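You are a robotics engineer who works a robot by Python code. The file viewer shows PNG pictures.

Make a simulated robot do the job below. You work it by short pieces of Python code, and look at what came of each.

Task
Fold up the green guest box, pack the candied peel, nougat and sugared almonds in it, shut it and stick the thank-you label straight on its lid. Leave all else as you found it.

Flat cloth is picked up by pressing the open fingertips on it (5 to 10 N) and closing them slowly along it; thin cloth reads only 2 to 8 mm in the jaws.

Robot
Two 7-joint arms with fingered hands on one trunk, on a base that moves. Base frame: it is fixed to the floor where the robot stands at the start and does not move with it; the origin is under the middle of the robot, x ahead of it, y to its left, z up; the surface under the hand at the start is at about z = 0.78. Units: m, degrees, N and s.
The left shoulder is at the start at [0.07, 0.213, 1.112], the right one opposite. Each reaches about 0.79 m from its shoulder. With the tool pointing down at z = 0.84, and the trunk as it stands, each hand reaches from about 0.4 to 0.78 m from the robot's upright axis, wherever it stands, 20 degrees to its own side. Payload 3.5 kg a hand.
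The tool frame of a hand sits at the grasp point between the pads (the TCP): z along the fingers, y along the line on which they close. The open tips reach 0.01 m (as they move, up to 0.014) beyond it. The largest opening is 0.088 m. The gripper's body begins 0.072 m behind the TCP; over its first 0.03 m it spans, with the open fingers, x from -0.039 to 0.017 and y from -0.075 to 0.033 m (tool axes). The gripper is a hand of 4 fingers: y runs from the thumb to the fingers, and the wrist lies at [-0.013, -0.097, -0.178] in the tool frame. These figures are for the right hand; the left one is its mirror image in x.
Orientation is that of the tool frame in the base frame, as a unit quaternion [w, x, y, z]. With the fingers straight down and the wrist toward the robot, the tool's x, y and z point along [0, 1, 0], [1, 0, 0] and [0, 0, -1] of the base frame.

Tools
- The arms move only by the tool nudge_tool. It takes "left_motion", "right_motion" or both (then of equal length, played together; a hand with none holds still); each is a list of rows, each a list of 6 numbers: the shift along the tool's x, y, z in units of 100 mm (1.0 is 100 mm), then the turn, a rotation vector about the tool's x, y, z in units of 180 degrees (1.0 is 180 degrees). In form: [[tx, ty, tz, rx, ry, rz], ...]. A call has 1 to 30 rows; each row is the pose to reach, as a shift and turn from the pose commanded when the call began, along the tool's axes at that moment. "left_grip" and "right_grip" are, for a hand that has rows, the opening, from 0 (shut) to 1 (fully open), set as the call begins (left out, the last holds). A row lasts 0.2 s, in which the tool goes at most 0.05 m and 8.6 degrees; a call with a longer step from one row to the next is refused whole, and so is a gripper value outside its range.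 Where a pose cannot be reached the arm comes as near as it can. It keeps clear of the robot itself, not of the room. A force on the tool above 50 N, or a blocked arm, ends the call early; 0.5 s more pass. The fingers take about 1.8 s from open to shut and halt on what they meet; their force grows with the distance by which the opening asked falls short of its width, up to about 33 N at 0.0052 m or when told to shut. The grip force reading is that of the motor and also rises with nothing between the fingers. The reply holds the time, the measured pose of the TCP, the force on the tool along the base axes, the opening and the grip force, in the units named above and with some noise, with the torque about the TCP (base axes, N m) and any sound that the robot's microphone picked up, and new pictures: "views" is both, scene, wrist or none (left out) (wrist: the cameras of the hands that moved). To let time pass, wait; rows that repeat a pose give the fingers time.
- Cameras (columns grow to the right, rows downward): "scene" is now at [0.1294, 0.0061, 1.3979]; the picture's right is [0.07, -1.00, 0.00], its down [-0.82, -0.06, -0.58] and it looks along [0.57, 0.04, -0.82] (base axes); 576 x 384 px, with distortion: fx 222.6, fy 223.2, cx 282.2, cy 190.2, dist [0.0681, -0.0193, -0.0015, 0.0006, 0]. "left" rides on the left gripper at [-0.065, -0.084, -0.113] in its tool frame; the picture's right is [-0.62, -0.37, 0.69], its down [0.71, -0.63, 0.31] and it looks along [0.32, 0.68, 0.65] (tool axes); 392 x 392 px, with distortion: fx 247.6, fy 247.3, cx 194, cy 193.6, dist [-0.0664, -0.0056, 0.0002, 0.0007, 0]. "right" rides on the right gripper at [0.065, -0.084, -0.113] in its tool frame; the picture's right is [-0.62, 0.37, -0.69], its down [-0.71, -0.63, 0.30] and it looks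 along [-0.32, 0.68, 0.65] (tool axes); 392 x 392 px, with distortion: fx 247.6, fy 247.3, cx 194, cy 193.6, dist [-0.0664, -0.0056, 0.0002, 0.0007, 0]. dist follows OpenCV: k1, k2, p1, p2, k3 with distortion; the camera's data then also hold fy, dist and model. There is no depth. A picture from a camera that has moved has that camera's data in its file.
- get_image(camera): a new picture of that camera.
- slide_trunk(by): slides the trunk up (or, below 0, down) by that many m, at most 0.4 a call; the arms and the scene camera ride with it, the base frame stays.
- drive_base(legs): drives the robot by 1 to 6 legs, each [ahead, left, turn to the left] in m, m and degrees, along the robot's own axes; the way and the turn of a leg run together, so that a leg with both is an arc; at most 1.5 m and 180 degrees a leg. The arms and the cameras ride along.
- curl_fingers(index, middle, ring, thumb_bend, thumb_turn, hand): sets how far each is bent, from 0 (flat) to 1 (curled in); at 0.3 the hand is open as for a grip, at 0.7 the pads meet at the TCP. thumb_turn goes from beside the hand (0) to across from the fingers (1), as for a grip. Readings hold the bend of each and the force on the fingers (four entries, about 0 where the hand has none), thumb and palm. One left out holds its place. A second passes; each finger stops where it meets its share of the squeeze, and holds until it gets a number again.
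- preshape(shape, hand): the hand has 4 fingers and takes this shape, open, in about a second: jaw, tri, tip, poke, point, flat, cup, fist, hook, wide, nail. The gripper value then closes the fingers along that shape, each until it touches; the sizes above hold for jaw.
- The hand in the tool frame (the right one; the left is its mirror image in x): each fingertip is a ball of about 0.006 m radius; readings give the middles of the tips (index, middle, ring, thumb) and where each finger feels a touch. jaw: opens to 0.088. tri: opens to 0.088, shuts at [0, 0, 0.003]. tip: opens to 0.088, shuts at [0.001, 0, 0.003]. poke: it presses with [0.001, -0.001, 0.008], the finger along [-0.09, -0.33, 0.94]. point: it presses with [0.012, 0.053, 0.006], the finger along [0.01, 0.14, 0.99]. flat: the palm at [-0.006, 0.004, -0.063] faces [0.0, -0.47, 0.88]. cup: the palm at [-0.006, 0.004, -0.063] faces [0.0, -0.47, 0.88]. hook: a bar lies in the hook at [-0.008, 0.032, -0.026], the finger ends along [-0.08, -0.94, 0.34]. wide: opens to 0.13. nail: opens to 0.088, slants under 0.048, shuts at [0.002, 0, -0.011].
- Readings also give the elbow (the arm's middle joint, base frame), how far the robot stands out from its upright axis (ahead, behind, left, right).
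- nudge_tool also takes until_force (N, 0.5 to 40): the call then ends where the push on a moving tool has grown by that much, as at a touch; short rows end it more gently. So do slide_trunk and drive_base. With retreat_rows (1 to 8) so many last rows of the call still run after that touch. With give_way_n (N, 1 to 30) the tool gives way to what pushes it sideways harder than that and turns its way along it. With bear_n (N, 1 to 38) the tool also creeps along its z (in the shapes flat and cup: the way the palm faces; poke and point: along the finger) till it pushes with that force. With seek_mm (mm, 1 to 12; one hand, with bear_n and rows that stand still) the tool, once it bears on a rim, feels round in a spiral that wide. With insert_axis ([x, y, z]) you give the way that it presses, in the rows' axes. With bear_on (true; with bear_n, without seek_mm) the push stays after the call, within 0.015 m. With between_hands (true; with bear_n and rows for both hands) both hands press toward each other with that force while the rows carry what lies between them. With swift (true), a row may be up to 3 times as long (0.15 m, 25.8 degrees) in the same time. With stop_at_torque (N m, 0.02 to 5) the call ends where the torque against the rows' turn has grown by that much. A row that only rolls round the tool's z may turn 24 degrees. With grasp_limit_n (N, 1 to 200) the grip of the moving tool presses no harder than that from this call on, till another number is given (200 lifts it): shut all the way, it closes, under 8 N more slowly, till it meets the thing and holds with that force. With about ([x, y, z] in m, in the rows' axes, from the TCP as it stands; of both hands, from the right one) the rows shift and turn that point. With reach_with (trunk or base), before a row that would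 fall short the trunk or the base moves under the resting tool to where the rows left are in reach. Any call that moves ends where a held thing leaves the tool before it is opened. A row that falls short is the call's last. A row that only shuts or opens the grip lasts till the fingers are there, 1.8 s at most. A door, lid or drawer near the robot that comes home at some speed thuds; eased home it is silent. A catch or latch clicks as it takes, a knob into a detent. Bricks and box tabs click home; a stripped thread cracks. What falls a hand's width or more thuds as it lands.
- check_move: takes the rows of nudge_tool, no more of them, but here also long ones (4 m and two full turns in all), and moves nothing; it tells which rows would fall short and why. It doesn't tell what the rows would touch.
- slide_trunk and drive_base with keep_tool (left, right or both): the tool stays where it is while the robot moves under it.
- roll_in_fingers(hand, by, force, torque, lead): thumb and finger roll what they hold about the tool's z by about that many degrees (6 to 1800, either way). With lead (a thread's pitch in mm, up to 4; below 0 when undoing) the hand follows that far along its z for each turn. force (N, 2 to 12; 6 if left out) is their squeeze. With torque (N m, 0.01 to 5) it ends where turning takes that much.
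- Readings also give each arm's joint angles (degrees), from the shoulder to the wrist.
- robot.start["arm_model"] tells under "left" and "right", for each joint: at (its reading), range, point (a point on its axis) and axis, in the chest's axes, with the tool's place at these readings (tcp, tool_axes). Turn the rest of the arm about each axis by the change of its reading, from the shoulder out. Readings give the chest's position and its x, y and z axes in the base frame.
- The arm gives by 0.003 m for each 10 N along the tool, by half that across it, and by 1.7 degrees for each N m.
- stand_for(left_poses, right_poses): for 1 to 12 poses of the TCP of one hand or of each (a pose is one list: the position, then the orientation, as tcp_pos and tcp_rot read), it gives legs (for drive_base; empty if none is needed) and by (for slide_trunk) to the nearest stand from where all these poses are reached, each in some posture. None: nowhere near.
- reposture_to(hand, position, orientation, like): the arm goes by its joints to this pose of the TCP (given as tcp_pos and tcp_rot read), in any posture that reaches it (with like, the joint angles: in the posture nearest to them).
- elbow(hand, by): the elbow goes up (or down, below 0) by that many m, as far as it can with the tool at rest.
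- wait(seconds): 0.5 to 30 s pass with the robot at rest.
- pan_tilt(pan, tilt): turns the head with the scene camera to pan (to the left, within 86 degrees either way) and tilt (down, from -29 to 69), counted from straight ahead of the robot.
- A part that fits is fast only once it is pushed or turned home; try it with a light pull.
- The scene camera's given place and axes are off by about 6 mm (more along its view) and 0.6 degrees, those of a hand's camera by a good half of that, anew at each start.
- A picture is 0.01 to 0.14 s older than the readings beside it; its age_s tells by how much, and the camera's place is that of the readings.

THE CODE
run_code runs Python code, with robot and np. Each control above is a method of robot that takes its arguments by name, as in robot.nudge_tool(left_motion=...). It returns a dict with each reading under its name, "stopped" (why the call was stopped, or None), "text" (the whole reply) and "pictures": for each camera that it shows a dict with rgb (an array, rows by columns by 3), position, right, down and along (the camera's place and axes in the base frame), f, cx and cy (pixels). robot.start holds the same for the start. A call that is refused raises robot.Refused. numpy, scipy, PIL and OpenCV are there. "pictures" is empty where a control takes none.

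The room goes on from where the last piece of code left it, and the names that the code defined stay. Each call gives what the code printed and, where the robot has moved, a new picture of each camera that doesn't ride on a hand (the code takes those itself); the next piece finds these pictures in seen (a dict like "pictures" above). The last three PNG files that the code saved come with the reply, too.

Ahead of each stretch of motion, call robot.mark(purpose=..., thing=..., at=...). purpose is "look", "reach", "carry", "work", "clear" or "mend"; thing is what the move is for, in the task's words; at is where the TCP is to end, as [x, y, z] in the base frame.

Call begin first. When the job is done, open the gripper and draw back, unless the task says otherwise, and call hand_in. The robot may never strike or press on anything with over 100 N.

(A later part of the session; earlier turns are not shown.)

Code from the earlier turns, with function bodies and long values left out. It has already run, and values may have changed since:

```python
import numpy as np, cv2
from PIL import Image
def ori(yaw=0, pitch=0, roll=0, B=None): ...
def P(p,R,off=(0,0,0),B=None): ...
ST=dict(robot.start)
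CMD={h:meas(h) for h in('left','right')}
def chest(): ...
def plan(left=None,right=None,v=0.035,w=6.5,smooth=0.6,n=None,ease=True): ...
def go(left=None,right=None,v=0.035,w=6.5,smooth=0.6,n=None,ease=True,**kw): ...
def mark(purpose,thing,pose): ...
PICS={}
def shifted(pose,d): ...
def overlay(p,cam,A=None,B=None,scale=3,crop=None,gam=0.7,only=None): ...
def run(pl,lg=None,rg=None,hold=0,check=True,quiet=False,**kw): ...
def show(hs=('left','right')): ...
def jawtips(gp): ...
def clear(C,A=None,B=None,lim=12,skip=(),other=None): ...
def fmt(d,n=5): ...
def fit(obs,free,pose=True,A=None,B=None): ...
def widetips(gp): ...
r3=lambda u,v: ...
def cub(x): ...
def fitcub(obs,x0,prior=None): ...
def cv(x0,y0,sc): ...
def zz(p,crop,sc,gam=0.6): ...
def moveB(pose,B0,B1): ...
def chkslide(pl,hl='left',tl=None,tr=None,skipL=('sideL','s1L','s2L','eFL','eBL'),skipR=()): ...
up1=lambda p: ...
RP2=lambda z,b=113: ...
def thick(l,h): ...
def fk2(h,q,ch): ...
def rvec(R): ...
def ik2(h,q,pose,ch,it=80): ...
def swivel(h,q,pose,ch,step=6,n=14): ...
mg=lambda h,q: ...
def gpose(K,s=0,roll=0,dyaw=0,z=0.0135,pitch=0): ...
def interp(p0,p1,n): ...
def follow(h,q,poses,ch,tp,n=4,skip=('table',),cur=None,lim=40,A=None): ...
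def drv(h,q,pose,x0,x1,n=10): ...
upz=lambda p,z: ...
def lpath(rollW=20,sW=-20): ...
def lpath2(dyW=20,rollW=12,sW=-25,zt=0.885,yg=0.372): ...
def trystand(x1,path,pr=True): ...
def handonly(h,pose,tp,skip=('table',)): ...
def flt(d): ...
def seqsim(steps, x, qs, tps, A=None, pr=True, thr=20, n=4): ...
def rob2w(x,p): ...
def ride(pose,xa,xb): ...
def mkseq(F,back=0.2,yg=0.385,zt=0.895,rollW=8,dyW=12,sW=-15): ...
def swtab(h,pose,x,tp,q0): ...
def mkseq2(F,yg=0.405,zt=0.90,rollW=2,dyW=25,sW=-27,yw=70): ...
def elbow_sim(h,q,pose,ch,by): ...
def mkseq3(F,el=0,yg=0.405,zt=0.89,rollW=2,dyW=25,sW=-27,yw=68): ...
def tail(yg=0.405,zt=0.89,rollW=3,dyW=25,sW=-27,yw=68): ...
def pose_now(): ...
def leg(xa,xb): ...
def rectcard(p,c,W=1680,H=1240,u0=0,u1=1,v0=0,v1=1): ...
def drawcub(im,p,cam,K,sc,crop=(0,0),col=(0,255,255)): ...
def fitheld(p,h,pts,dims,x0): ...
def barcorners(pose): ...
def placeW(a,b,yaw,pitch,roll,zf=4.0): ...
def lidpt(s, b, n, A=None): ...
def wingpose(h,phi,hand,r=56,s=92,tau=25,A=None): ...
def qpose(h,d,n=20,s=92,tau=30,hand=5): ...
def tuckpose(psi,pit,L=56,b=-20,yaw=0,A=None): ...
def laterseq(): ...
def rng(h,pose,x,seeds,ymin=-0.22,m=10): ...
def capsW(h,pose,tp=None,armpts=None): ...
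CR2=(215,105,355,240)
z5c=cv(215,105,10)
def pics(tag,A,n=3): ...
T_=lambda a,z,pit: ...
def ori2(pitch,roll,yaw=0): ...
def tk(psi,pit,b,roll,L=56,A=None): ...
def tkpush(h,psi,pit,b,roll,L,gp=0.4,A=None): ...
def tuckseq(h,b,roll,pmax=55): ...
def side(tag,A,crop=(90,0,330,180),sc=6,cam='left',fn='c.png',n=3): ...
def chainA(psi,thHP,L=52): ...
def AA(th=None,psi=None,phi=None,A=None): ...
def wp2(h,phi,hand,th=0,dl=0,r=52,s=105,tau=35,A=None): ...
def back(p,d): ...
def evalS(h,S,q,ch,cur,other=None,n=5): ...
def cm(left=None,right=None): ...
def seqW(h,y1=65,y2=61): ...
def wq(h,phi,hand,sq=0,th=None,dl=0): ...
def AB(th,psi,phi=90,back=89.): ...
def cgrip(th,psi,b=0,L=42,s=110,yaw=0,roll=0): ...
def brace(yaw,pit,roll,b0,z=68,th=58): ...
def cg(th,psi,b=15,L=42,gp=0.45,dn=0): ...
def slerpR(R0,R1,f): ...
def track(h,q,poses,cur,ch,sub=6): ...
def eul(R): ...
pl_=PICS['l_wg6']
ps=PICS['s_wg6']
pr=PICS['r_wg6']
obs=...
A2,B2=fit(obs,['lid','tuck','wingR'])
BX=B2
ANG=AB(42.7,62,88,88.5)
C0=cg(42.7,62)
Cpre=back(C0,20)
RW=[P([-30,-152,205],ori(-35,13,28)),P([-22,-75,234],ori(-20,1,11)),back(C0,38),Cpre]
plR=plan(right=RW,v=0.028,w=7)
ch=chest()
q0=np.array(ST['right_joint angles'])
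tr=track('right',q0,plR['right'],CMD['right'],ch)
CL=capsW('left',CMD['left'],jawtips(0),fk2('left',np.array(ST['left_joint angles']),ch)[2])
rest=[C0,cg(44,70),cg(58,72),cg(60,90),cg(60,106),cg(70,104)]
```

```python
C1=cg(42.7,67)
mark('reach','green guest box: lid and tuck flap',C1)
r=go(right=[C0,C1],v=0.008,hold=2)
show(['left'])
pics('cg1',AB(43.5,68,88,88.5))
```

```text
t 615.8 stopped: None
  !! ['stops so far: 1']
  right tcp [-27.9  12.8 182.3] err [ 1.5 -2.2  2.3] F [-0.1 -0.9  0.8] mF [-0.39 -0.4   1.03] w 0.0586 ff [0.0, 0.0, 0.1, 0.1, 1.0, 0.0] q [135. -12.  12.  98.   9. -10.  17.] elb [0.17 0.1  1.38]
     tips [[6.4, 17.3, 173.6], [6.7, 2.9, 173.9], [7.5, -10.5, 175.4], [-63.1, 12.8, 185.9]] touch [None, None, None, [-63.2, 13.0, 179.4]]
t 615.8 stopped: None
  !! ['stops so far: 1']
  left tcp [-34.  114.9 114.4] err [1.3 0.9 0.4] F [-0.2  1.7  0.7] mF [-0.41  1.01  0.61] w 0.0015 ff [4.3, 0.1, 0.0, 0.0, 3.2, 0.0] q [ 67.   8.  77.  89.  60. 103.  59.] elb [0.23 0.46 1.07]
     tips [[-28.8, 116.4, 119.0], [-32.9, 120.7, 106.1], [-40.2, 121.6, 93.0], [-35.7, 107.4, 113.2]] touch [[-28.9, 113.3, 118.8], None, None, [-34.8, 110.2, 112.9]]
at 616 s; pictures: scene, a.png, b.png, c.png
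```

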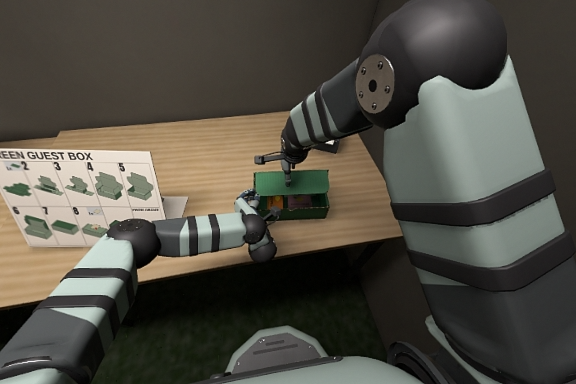

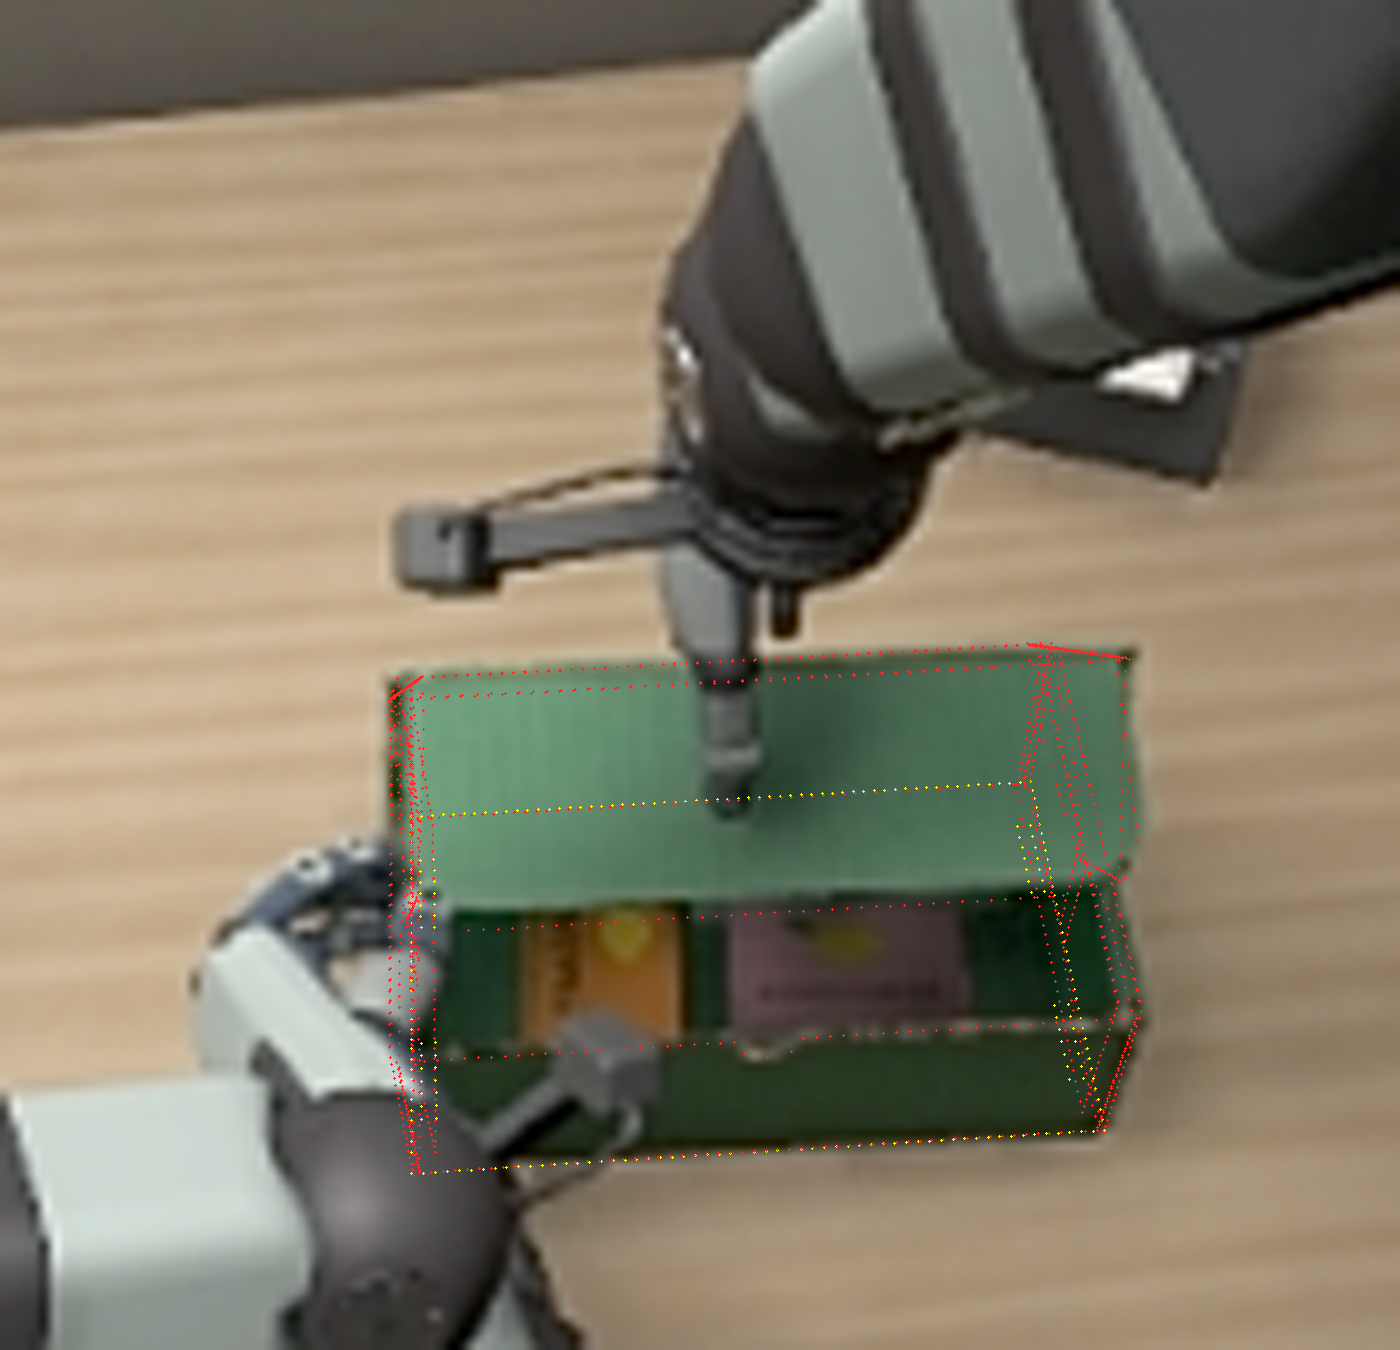

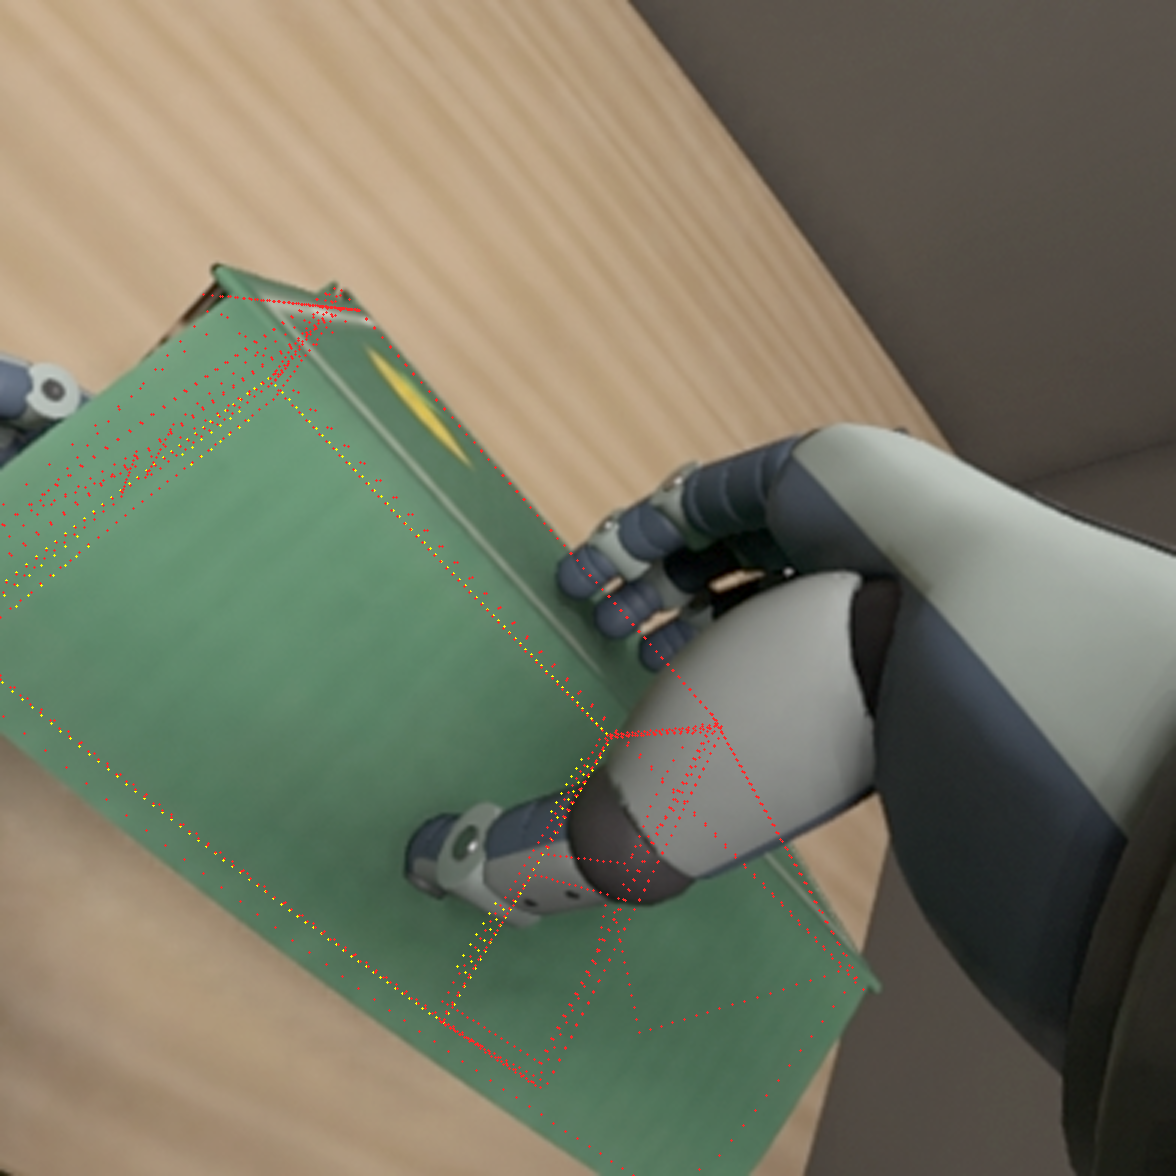

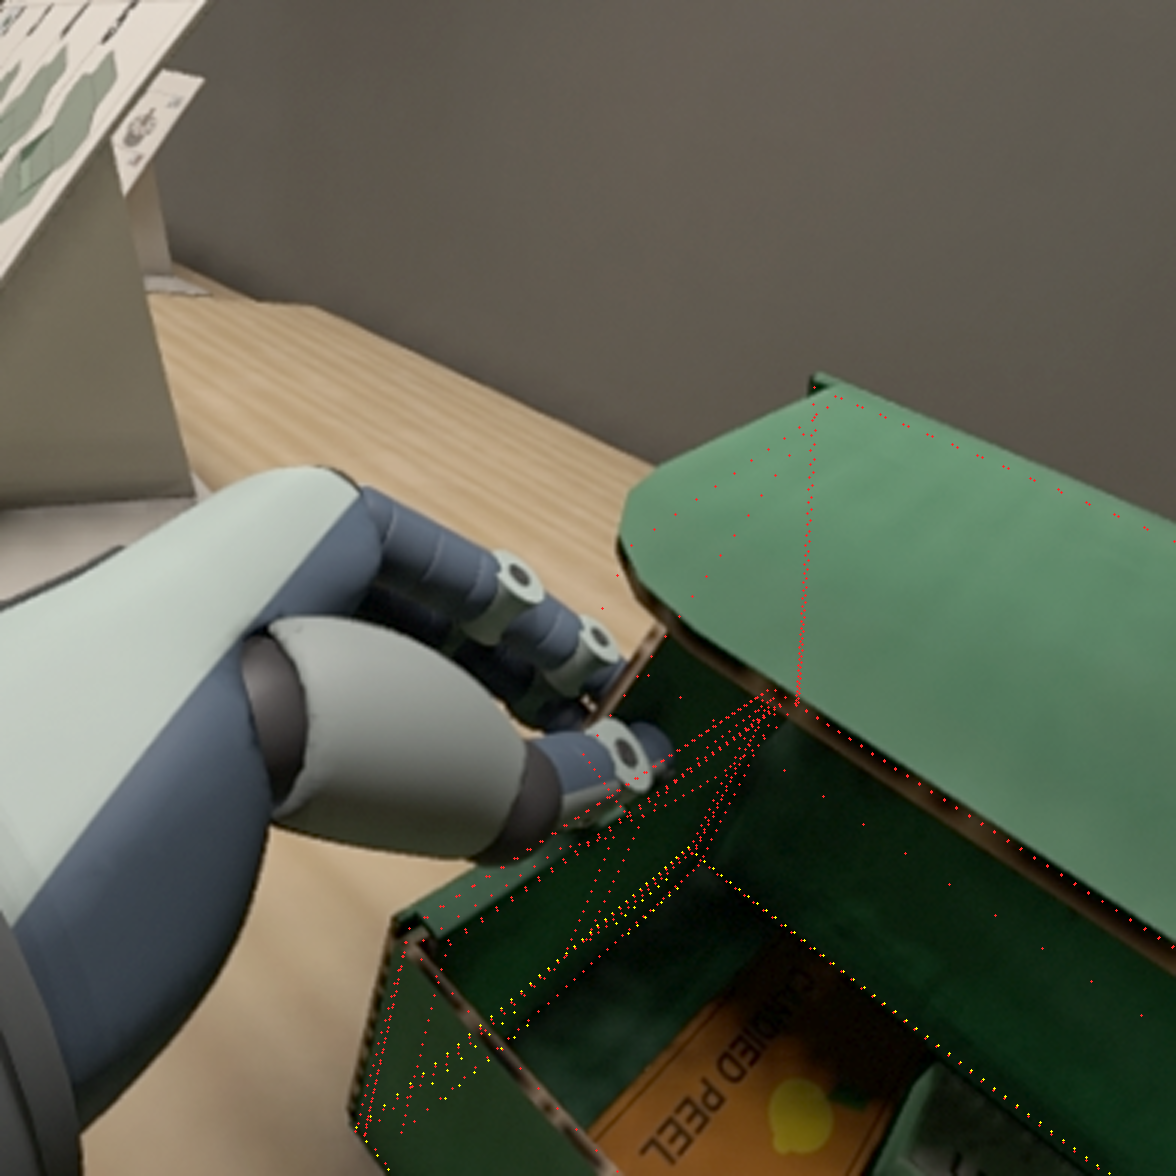

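```python
ch=chest(); q0=np.array(ST['left_joint angles'])
BR,aB=brace(0,0,-35,55,th=58); print(aB)
fam=swivel('left',[72,0,88,32,25,1,-50],BR,ch,10,16); fam.sort(key=lambda x:x[0][2])
for qq,pp in fam[::3]: print(qq.round(),pp[3].round(2),round(np.linalg.norm(pp[5]-pp[1]),3))
pre=shifted(BR,[10,15,45]); qb,e,pp=ik2('left',[85,12,65,45,15,0,-35],pre,ch); print(qb.round(),e)
for s in np.linspace(0,1,8):
    p,R,pts,_=fk2('left',q0+(qb-q0)*s,ch); print((BX.b(p)*1000).round(),eul(R),pts[3].round(2),pts[5].round(2))
```

```text
93.6
[ 75. -15. -28.  11. -30.  -8.  61.] [0.23 0.39 1.09] 0.583
[ 80. -15. -14.  21. -26.  -9.  46.] [0.24 0.38 1.11] 0.583
[ 83. -12.   6.  27. -17. -12.  27.] [0.24 0.39 1.13] 0.583
[ 82.  -6.  36.  31.  -1. -14.  -3.] [0.24 0.4  1.13] 0.583
[ 77.  -4.  66.  27.  16. -12. -33.] [0.24 0.4  1.11] 0.583
[ 73.  -5.  86.  22.  25.  -9. -53.] [0.24 0.4  1.1 ] 0.583
[ 72.  -9. 100.  11.  30.  -7. -69.] [0.23 0.37 1.11] 0.583
[ 83.   1.  67.  35.  20. -12. -32.] 3.604662960251347e-05
[-37. 114. 118.] [ 44. -68.  24.] [0.23 0.46 1.07] [0.23 0.23 0.93]
[-12. 122.  74.] [ 53. -55.  13.] [0.23 0.46 1.08] [0.27 0.23 0.93]
[ 10. 123.  42.] [ 55. -44.   6.] [0.24 0.45 1.09] [0.31 0.24 0.93]
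[ 31. 117.  25.] [ 53. -36.  -0.] [0.24 0.45 1.1 ] [0.35 0.24 0.94]
[ 53. 105.  25.] [ 46. -33.  -5.] [0.25 0.44 1.11] [0.39 0.25 0.96]
[76. 91. 42.] [ 35. -32.  -8.] [0.25 0.44 1.12] [0.43 0.27 0.98]
[96. 79. 73.] [ 20. -34.  -7.] [0.25 0.43 1.13] [0.46 0.28 1.  ]
[111.  72. 115.] [ -0. -35.   0.] [0.25 0.43 1.14] [0.49 0.3  1.03]
at 616 s; pictures: none, as the robot has not moved
```

```python
BR,aB=brace(0,6,-32,55,th=58); print(aB)
xl=BX.b(CMD['left'][0])*1000
LW1=[P(xl+[-34,7,3],ori(45,23,-65)),P(xl+[-38,52,12],ori(47,21,-58))]
pl1=plan(left=LW1,v=0.022,w=6); print(len(pl1['left']))
sv=dict(CMD); CMD['left']=LW1[-1]
Bpre=shifted(BR,[12,6,22])
LW2=[P([-25,182,130],ori(46,15,-46)),P([45,160,130],ori(34,8,-38)),P([98,100,112],ori(14,5,-34)),Bpre]
pl2=plan(left=LW2,right=[cg(50,69),cg(59,71)],v=0.026,w=6.5); print(len(pl2['left']))
CMD.update(sv)
allL=pl1['left']+pl2['left']+[BR]; allR=[CMD['right']]*len(pl1['left'])+pl2['right']+[pl2['right'][-1]]
trL=track('left',q0,allL,CMD['left'],ch); trR=track('right',np.array(ST['right_joint angles']),allR,CMD['right'],ch)
n1=len(pl1['left']); n2=len(pl2['left'])
for i,((q,e,pts),(qr,er,ptr)) in enumerate(zip(trL,trR)):
    th=42.7+max(0,min(1,(i-n1+1)/n2))*15
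    CR=capsW('right',allR[i],widetips(.45),ptr)
    print(i,q.round().astype(int),round(e,4),fmt(clear(capsW('left',allL[i],jawtips(.3 if i<n1 else 0),pts),AB(th,68,88),None,16,(),CR),5))
cm(allL+[BR]*3,allR+[cg(60,90),cg(60,106),cg(70,104)])
```

```text
95.3
5
12
0 [ 65   9  79  91  60 105  57] 0.0 wingL/th2:7 wingL/th3:8 wingL/idx3:12 wingL/mid3:15
1 [ 61  13  83  97  59 108  50] 0.0001 wingL/th3:12
2 [ 59  16  86 101  59 109  45] 0.0 
3 [ 58  20  91 105  61 108  40] 0.0 
4 [ 56  23  93 107  61 108  38] 0.0 
5 [ 57  23  96 106  65 103  36] 0.0 
6 [ 62  24  97 103  69  94  34] 0.0001 
7 [ 72  23  88 100  68  81  35] 0.0 other cam/cam:24
8 [85 22 72 97 52 67 29] 0.0003 other cam/cam:23
9 [90 21 66 93 41 56 19] 0.0002 
10 [92 19 63 87 34 46 11] 0.0002 
11 [93 17 60 81 27 38  4] 0.0001 
12 [92 14 58 74 22 29 -2] 0.0001 
13 [91 10 57 65 19 20 -8] 0.0001 
14 [ 89   6  55  56  15  11 -13] 0.0001 
15 [ 86   1  54  46  12   2 -17] 0.0001 
16 [ 84  -2  52  39  11  -3 -20] 0.0001 
17 [ 82  -2  52  40   9   0 -20] 0.0 back/th2:0 lid/th2:0 back/th3:4 lid/th3:5 lid/th1:5
every row is in reach
at 616 s; pictures: scene
```

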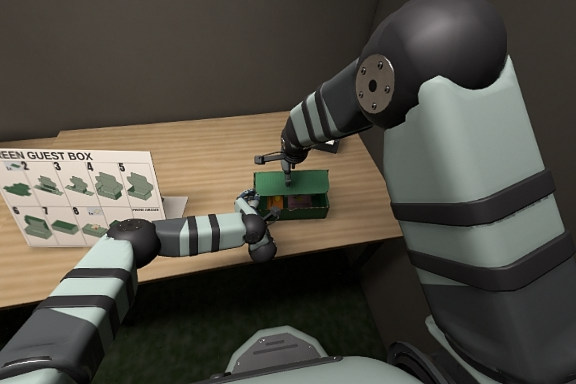

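```python
mark('clear','green guest box: left wing',LW1[-1])
r=run({'left':[CMD['left']]+pl1['left']},lg=0.3,grasp_limit_n=25)
show(['right'])
pics('cg2',AB(42.5,66,88,88.5))
```

```text
t 619.6 stopped: None
  !! ['stops so far: 1']
  left tcp [-71.6 165.8 127. ] err [ 1.7 -0.1  1. ] F [-0.1 -0.2  0.6] mF None w 0.0244 ff [0.0, 0.1, 0.0, 0.0, 0.0, 0.0] q [ 56.  22.  94. 108.  62. 109.  37.] elb [0.2  0.54 1.03]
     tips [[-58.4, 178.8, 133.1], [-65.1, 185.3, 121.1], [-72.5, 190.5, 111.5], [-77.8, 147.3, 121.4]] touch None
t 619.6 stopped: None
  !! ['stops so far: 1']
  right tcp [-27.8  12.5 181.9] err [ 1.7 -2.5  1.9] F [-1.6  0.4  0.5] mF None w 0.0571 ff [0.0, 0.1, 0.0, 0.0, 0.8, 0.0] q [136. -12.  12.  98.   9. -10.  17.] elb [0.17 0.09 1.38]
     tips [[6.6, 16.9, 173.4], [6.9, 2.5, 173.7], [7.7, -10.9, 175.3], [-62.9, 12.4, 185.3]] touch [None, None, None, [-61.0, 13.1, 181.0]]
at 620 s; pictures: scene, a.png, b.png, c.png
```

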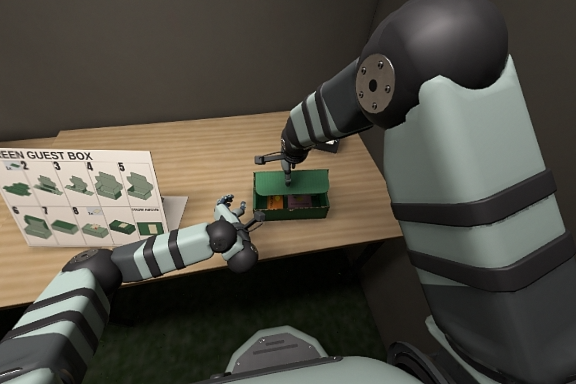

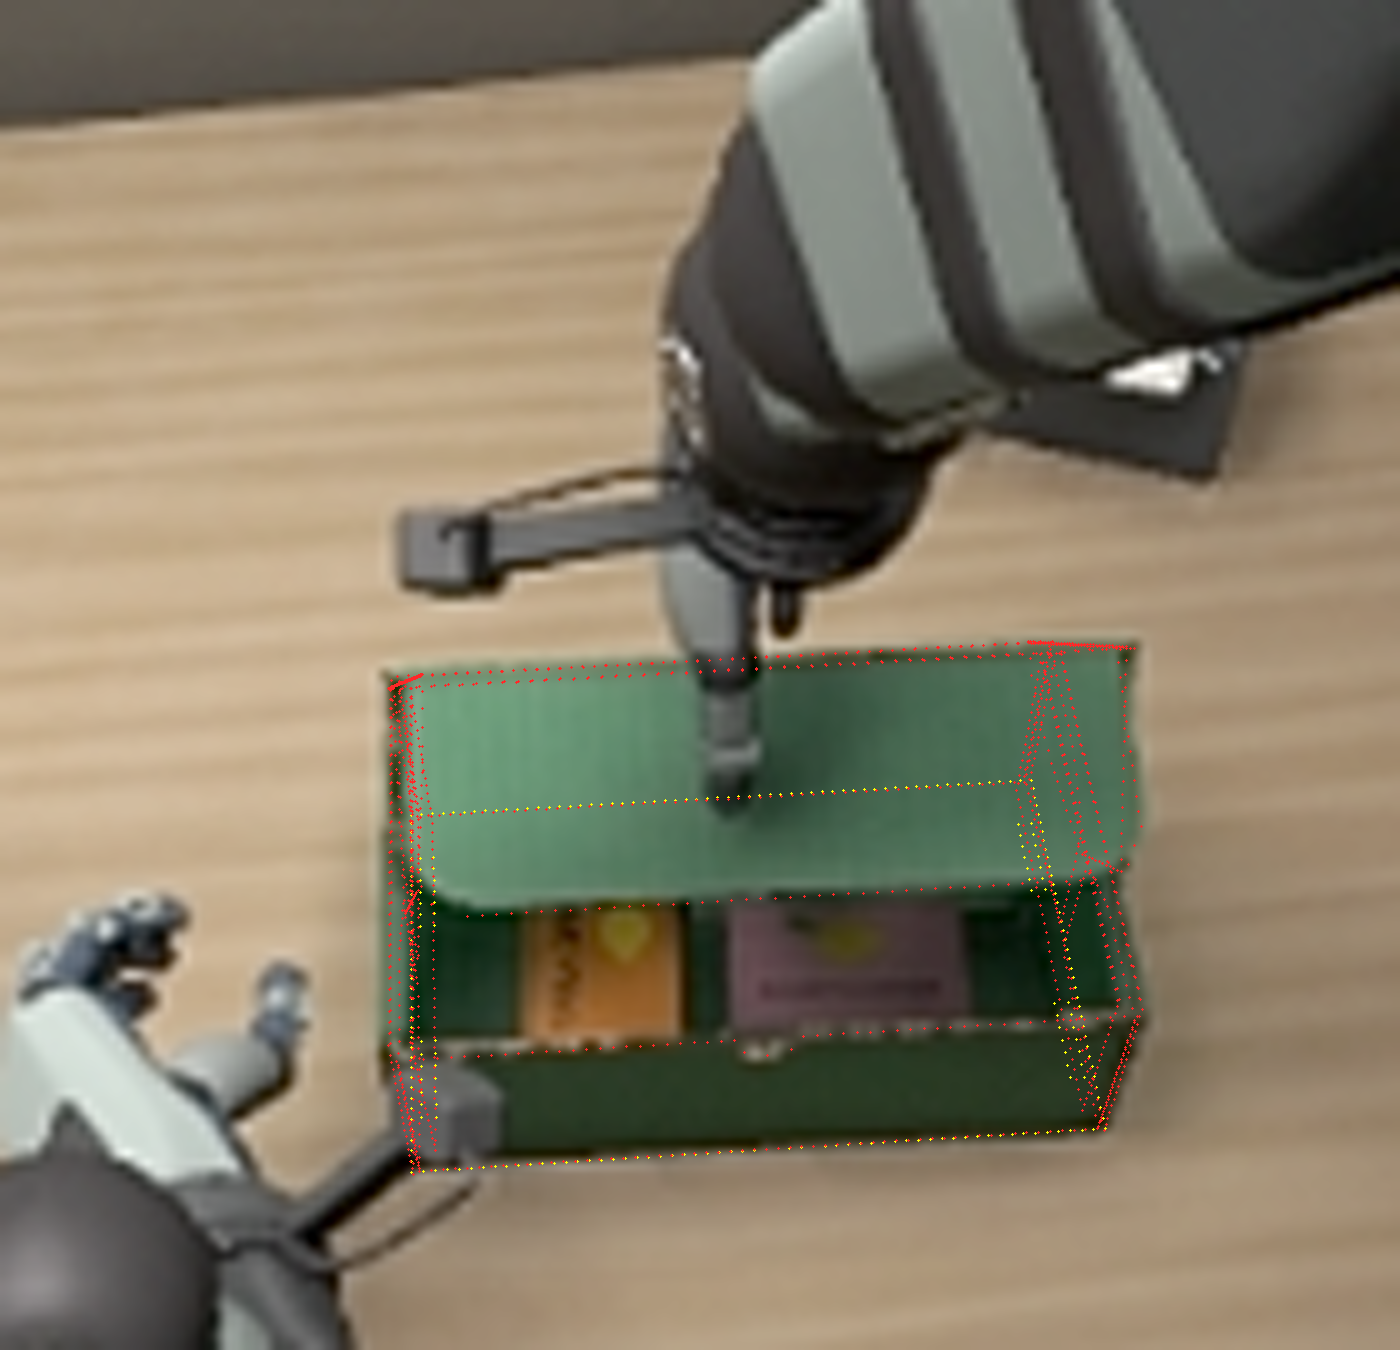

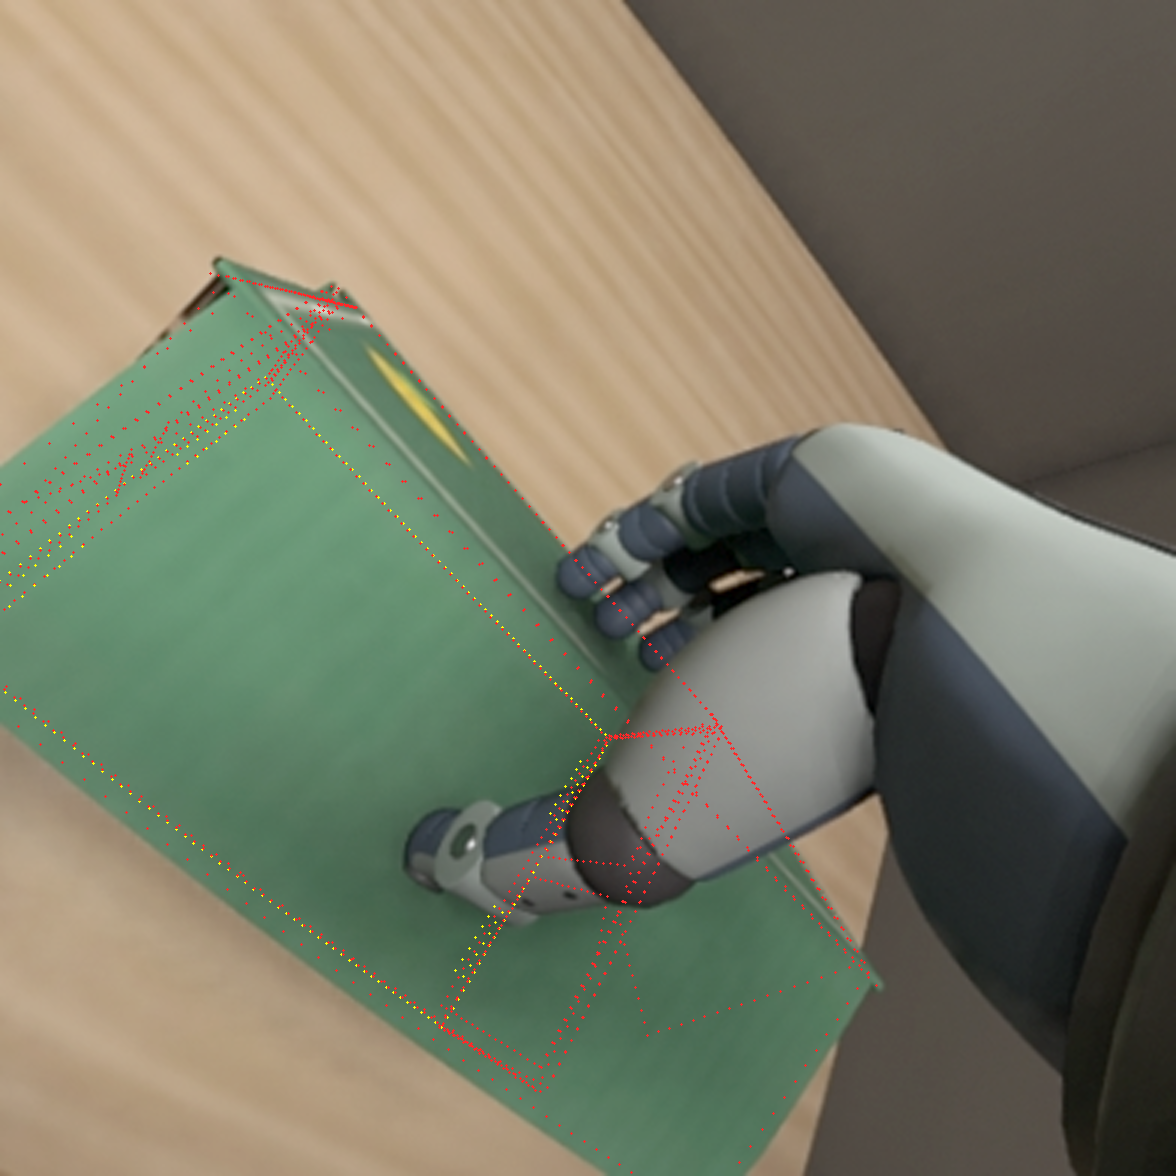

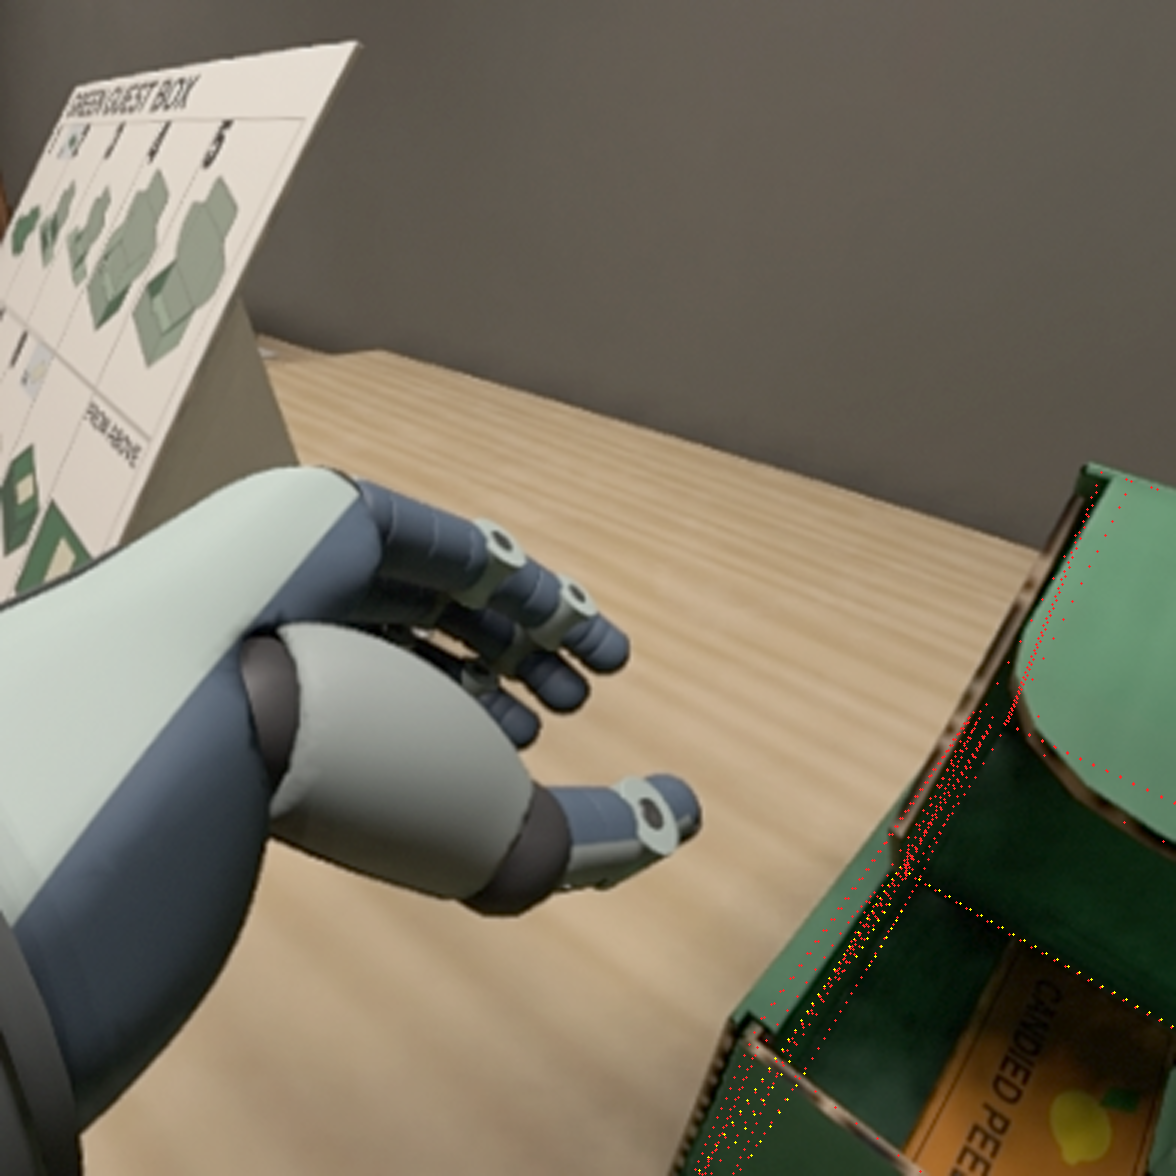

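```python
mark('reach','green guest box: back wall, to steady it',Bpre)
r=run({h:x[:6] for h,x in pl2.items()},lg=0)
if not r['stopped'] and np.linalg.norm(ST['right_ft_force'])<7:
    r=run({h:x[6:] for h,x in pl2.items()})
pics('cg3',AB(58,70,88,88.5))
```

```text
t 621.3 stopped: None
  !! ['stops so far: 1']
  left tcp [ 49.2 152.4 129.7] err [ 1.4 -2.9  1.3] F [ 1.  -0.4 -0.1] mF None w 0.0 ff [0.0, 0.1, 0.0, 0.0, 0.0, 0.1] q [92. 19. 64. 88. 35. 47. 12.] elb [0.25 0.52 1.19]
     tips [[50.5, 146.1, 131.9], [46.4, 160.0, 121.2], [40.3, 169.1, 116.5], [53.1, 157.3, 130.3]] touch None
  right tcp [-40.3  14.2 164.2] err [ 1.3 -0.8  1.4] F [-0.1 -0.3  2.4] mF None w 0.0513 ff [1.3, 0.4, 0.2, 0.1, 1.9, 0.0] q [135. -11.  17. 107.  18.   8.  20.] elb [0.17 0.09 1.37]
     tips [[-10.4, 18.6, 161.2], [-8.3, 5.1, 161.1], [-13.2, -8.5, 163.8], [-71.1, 14.0, 160.9]] touch [[-12.9, 19.1, 156.7], [-9.7, 4.3, 155.3], None, [-68.4, 14.8, 157.4]]
t 624.0 stopped: None
  !! ['stops so far: 1']
  left tcp [115.  61.  93.] err [ 1.1 -2.  -0.2] F [-0.7 -0.2 -0.2] mF None w 0.0 ff [0.0, 0.0, 0.1, 0.0, 0.0, 0.1] q [ 84.  -1.  53.  40.  11.  -2. -20.] elb [0.25 0.42 1.14]
     tips [[112.1, 56.7, 95.2], [117.4, 68.3, 86.5], [116.7, 81.1, 81.7], [123.9, 62.9, 94.5]] touch None
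  right tcp [-51.8  13.9 146.8] err [ 0.1 -1.1  2.7] F [-0.6 -0.4  1.3] mF None w 0.0483 ff [0.5, 0.0, 0.2, 0.1, 1.4, 0.1] q [130. -10.  23. 114.  29.  26.  24.] elb [0.19 0.09 1.36]
     tips [[-24.0, 18.2, 147.4], [-22.3, 4.5, 148.0], [-26.6, -9.3, 150.2], [-82.9, 14.7, 139.1]] touch [[-26.0, 18.4, 144.1], None, None, [-79.5, 14.1, 135.2]]
at 625 s; pictures: scene, a.png, b.png, c.png
```

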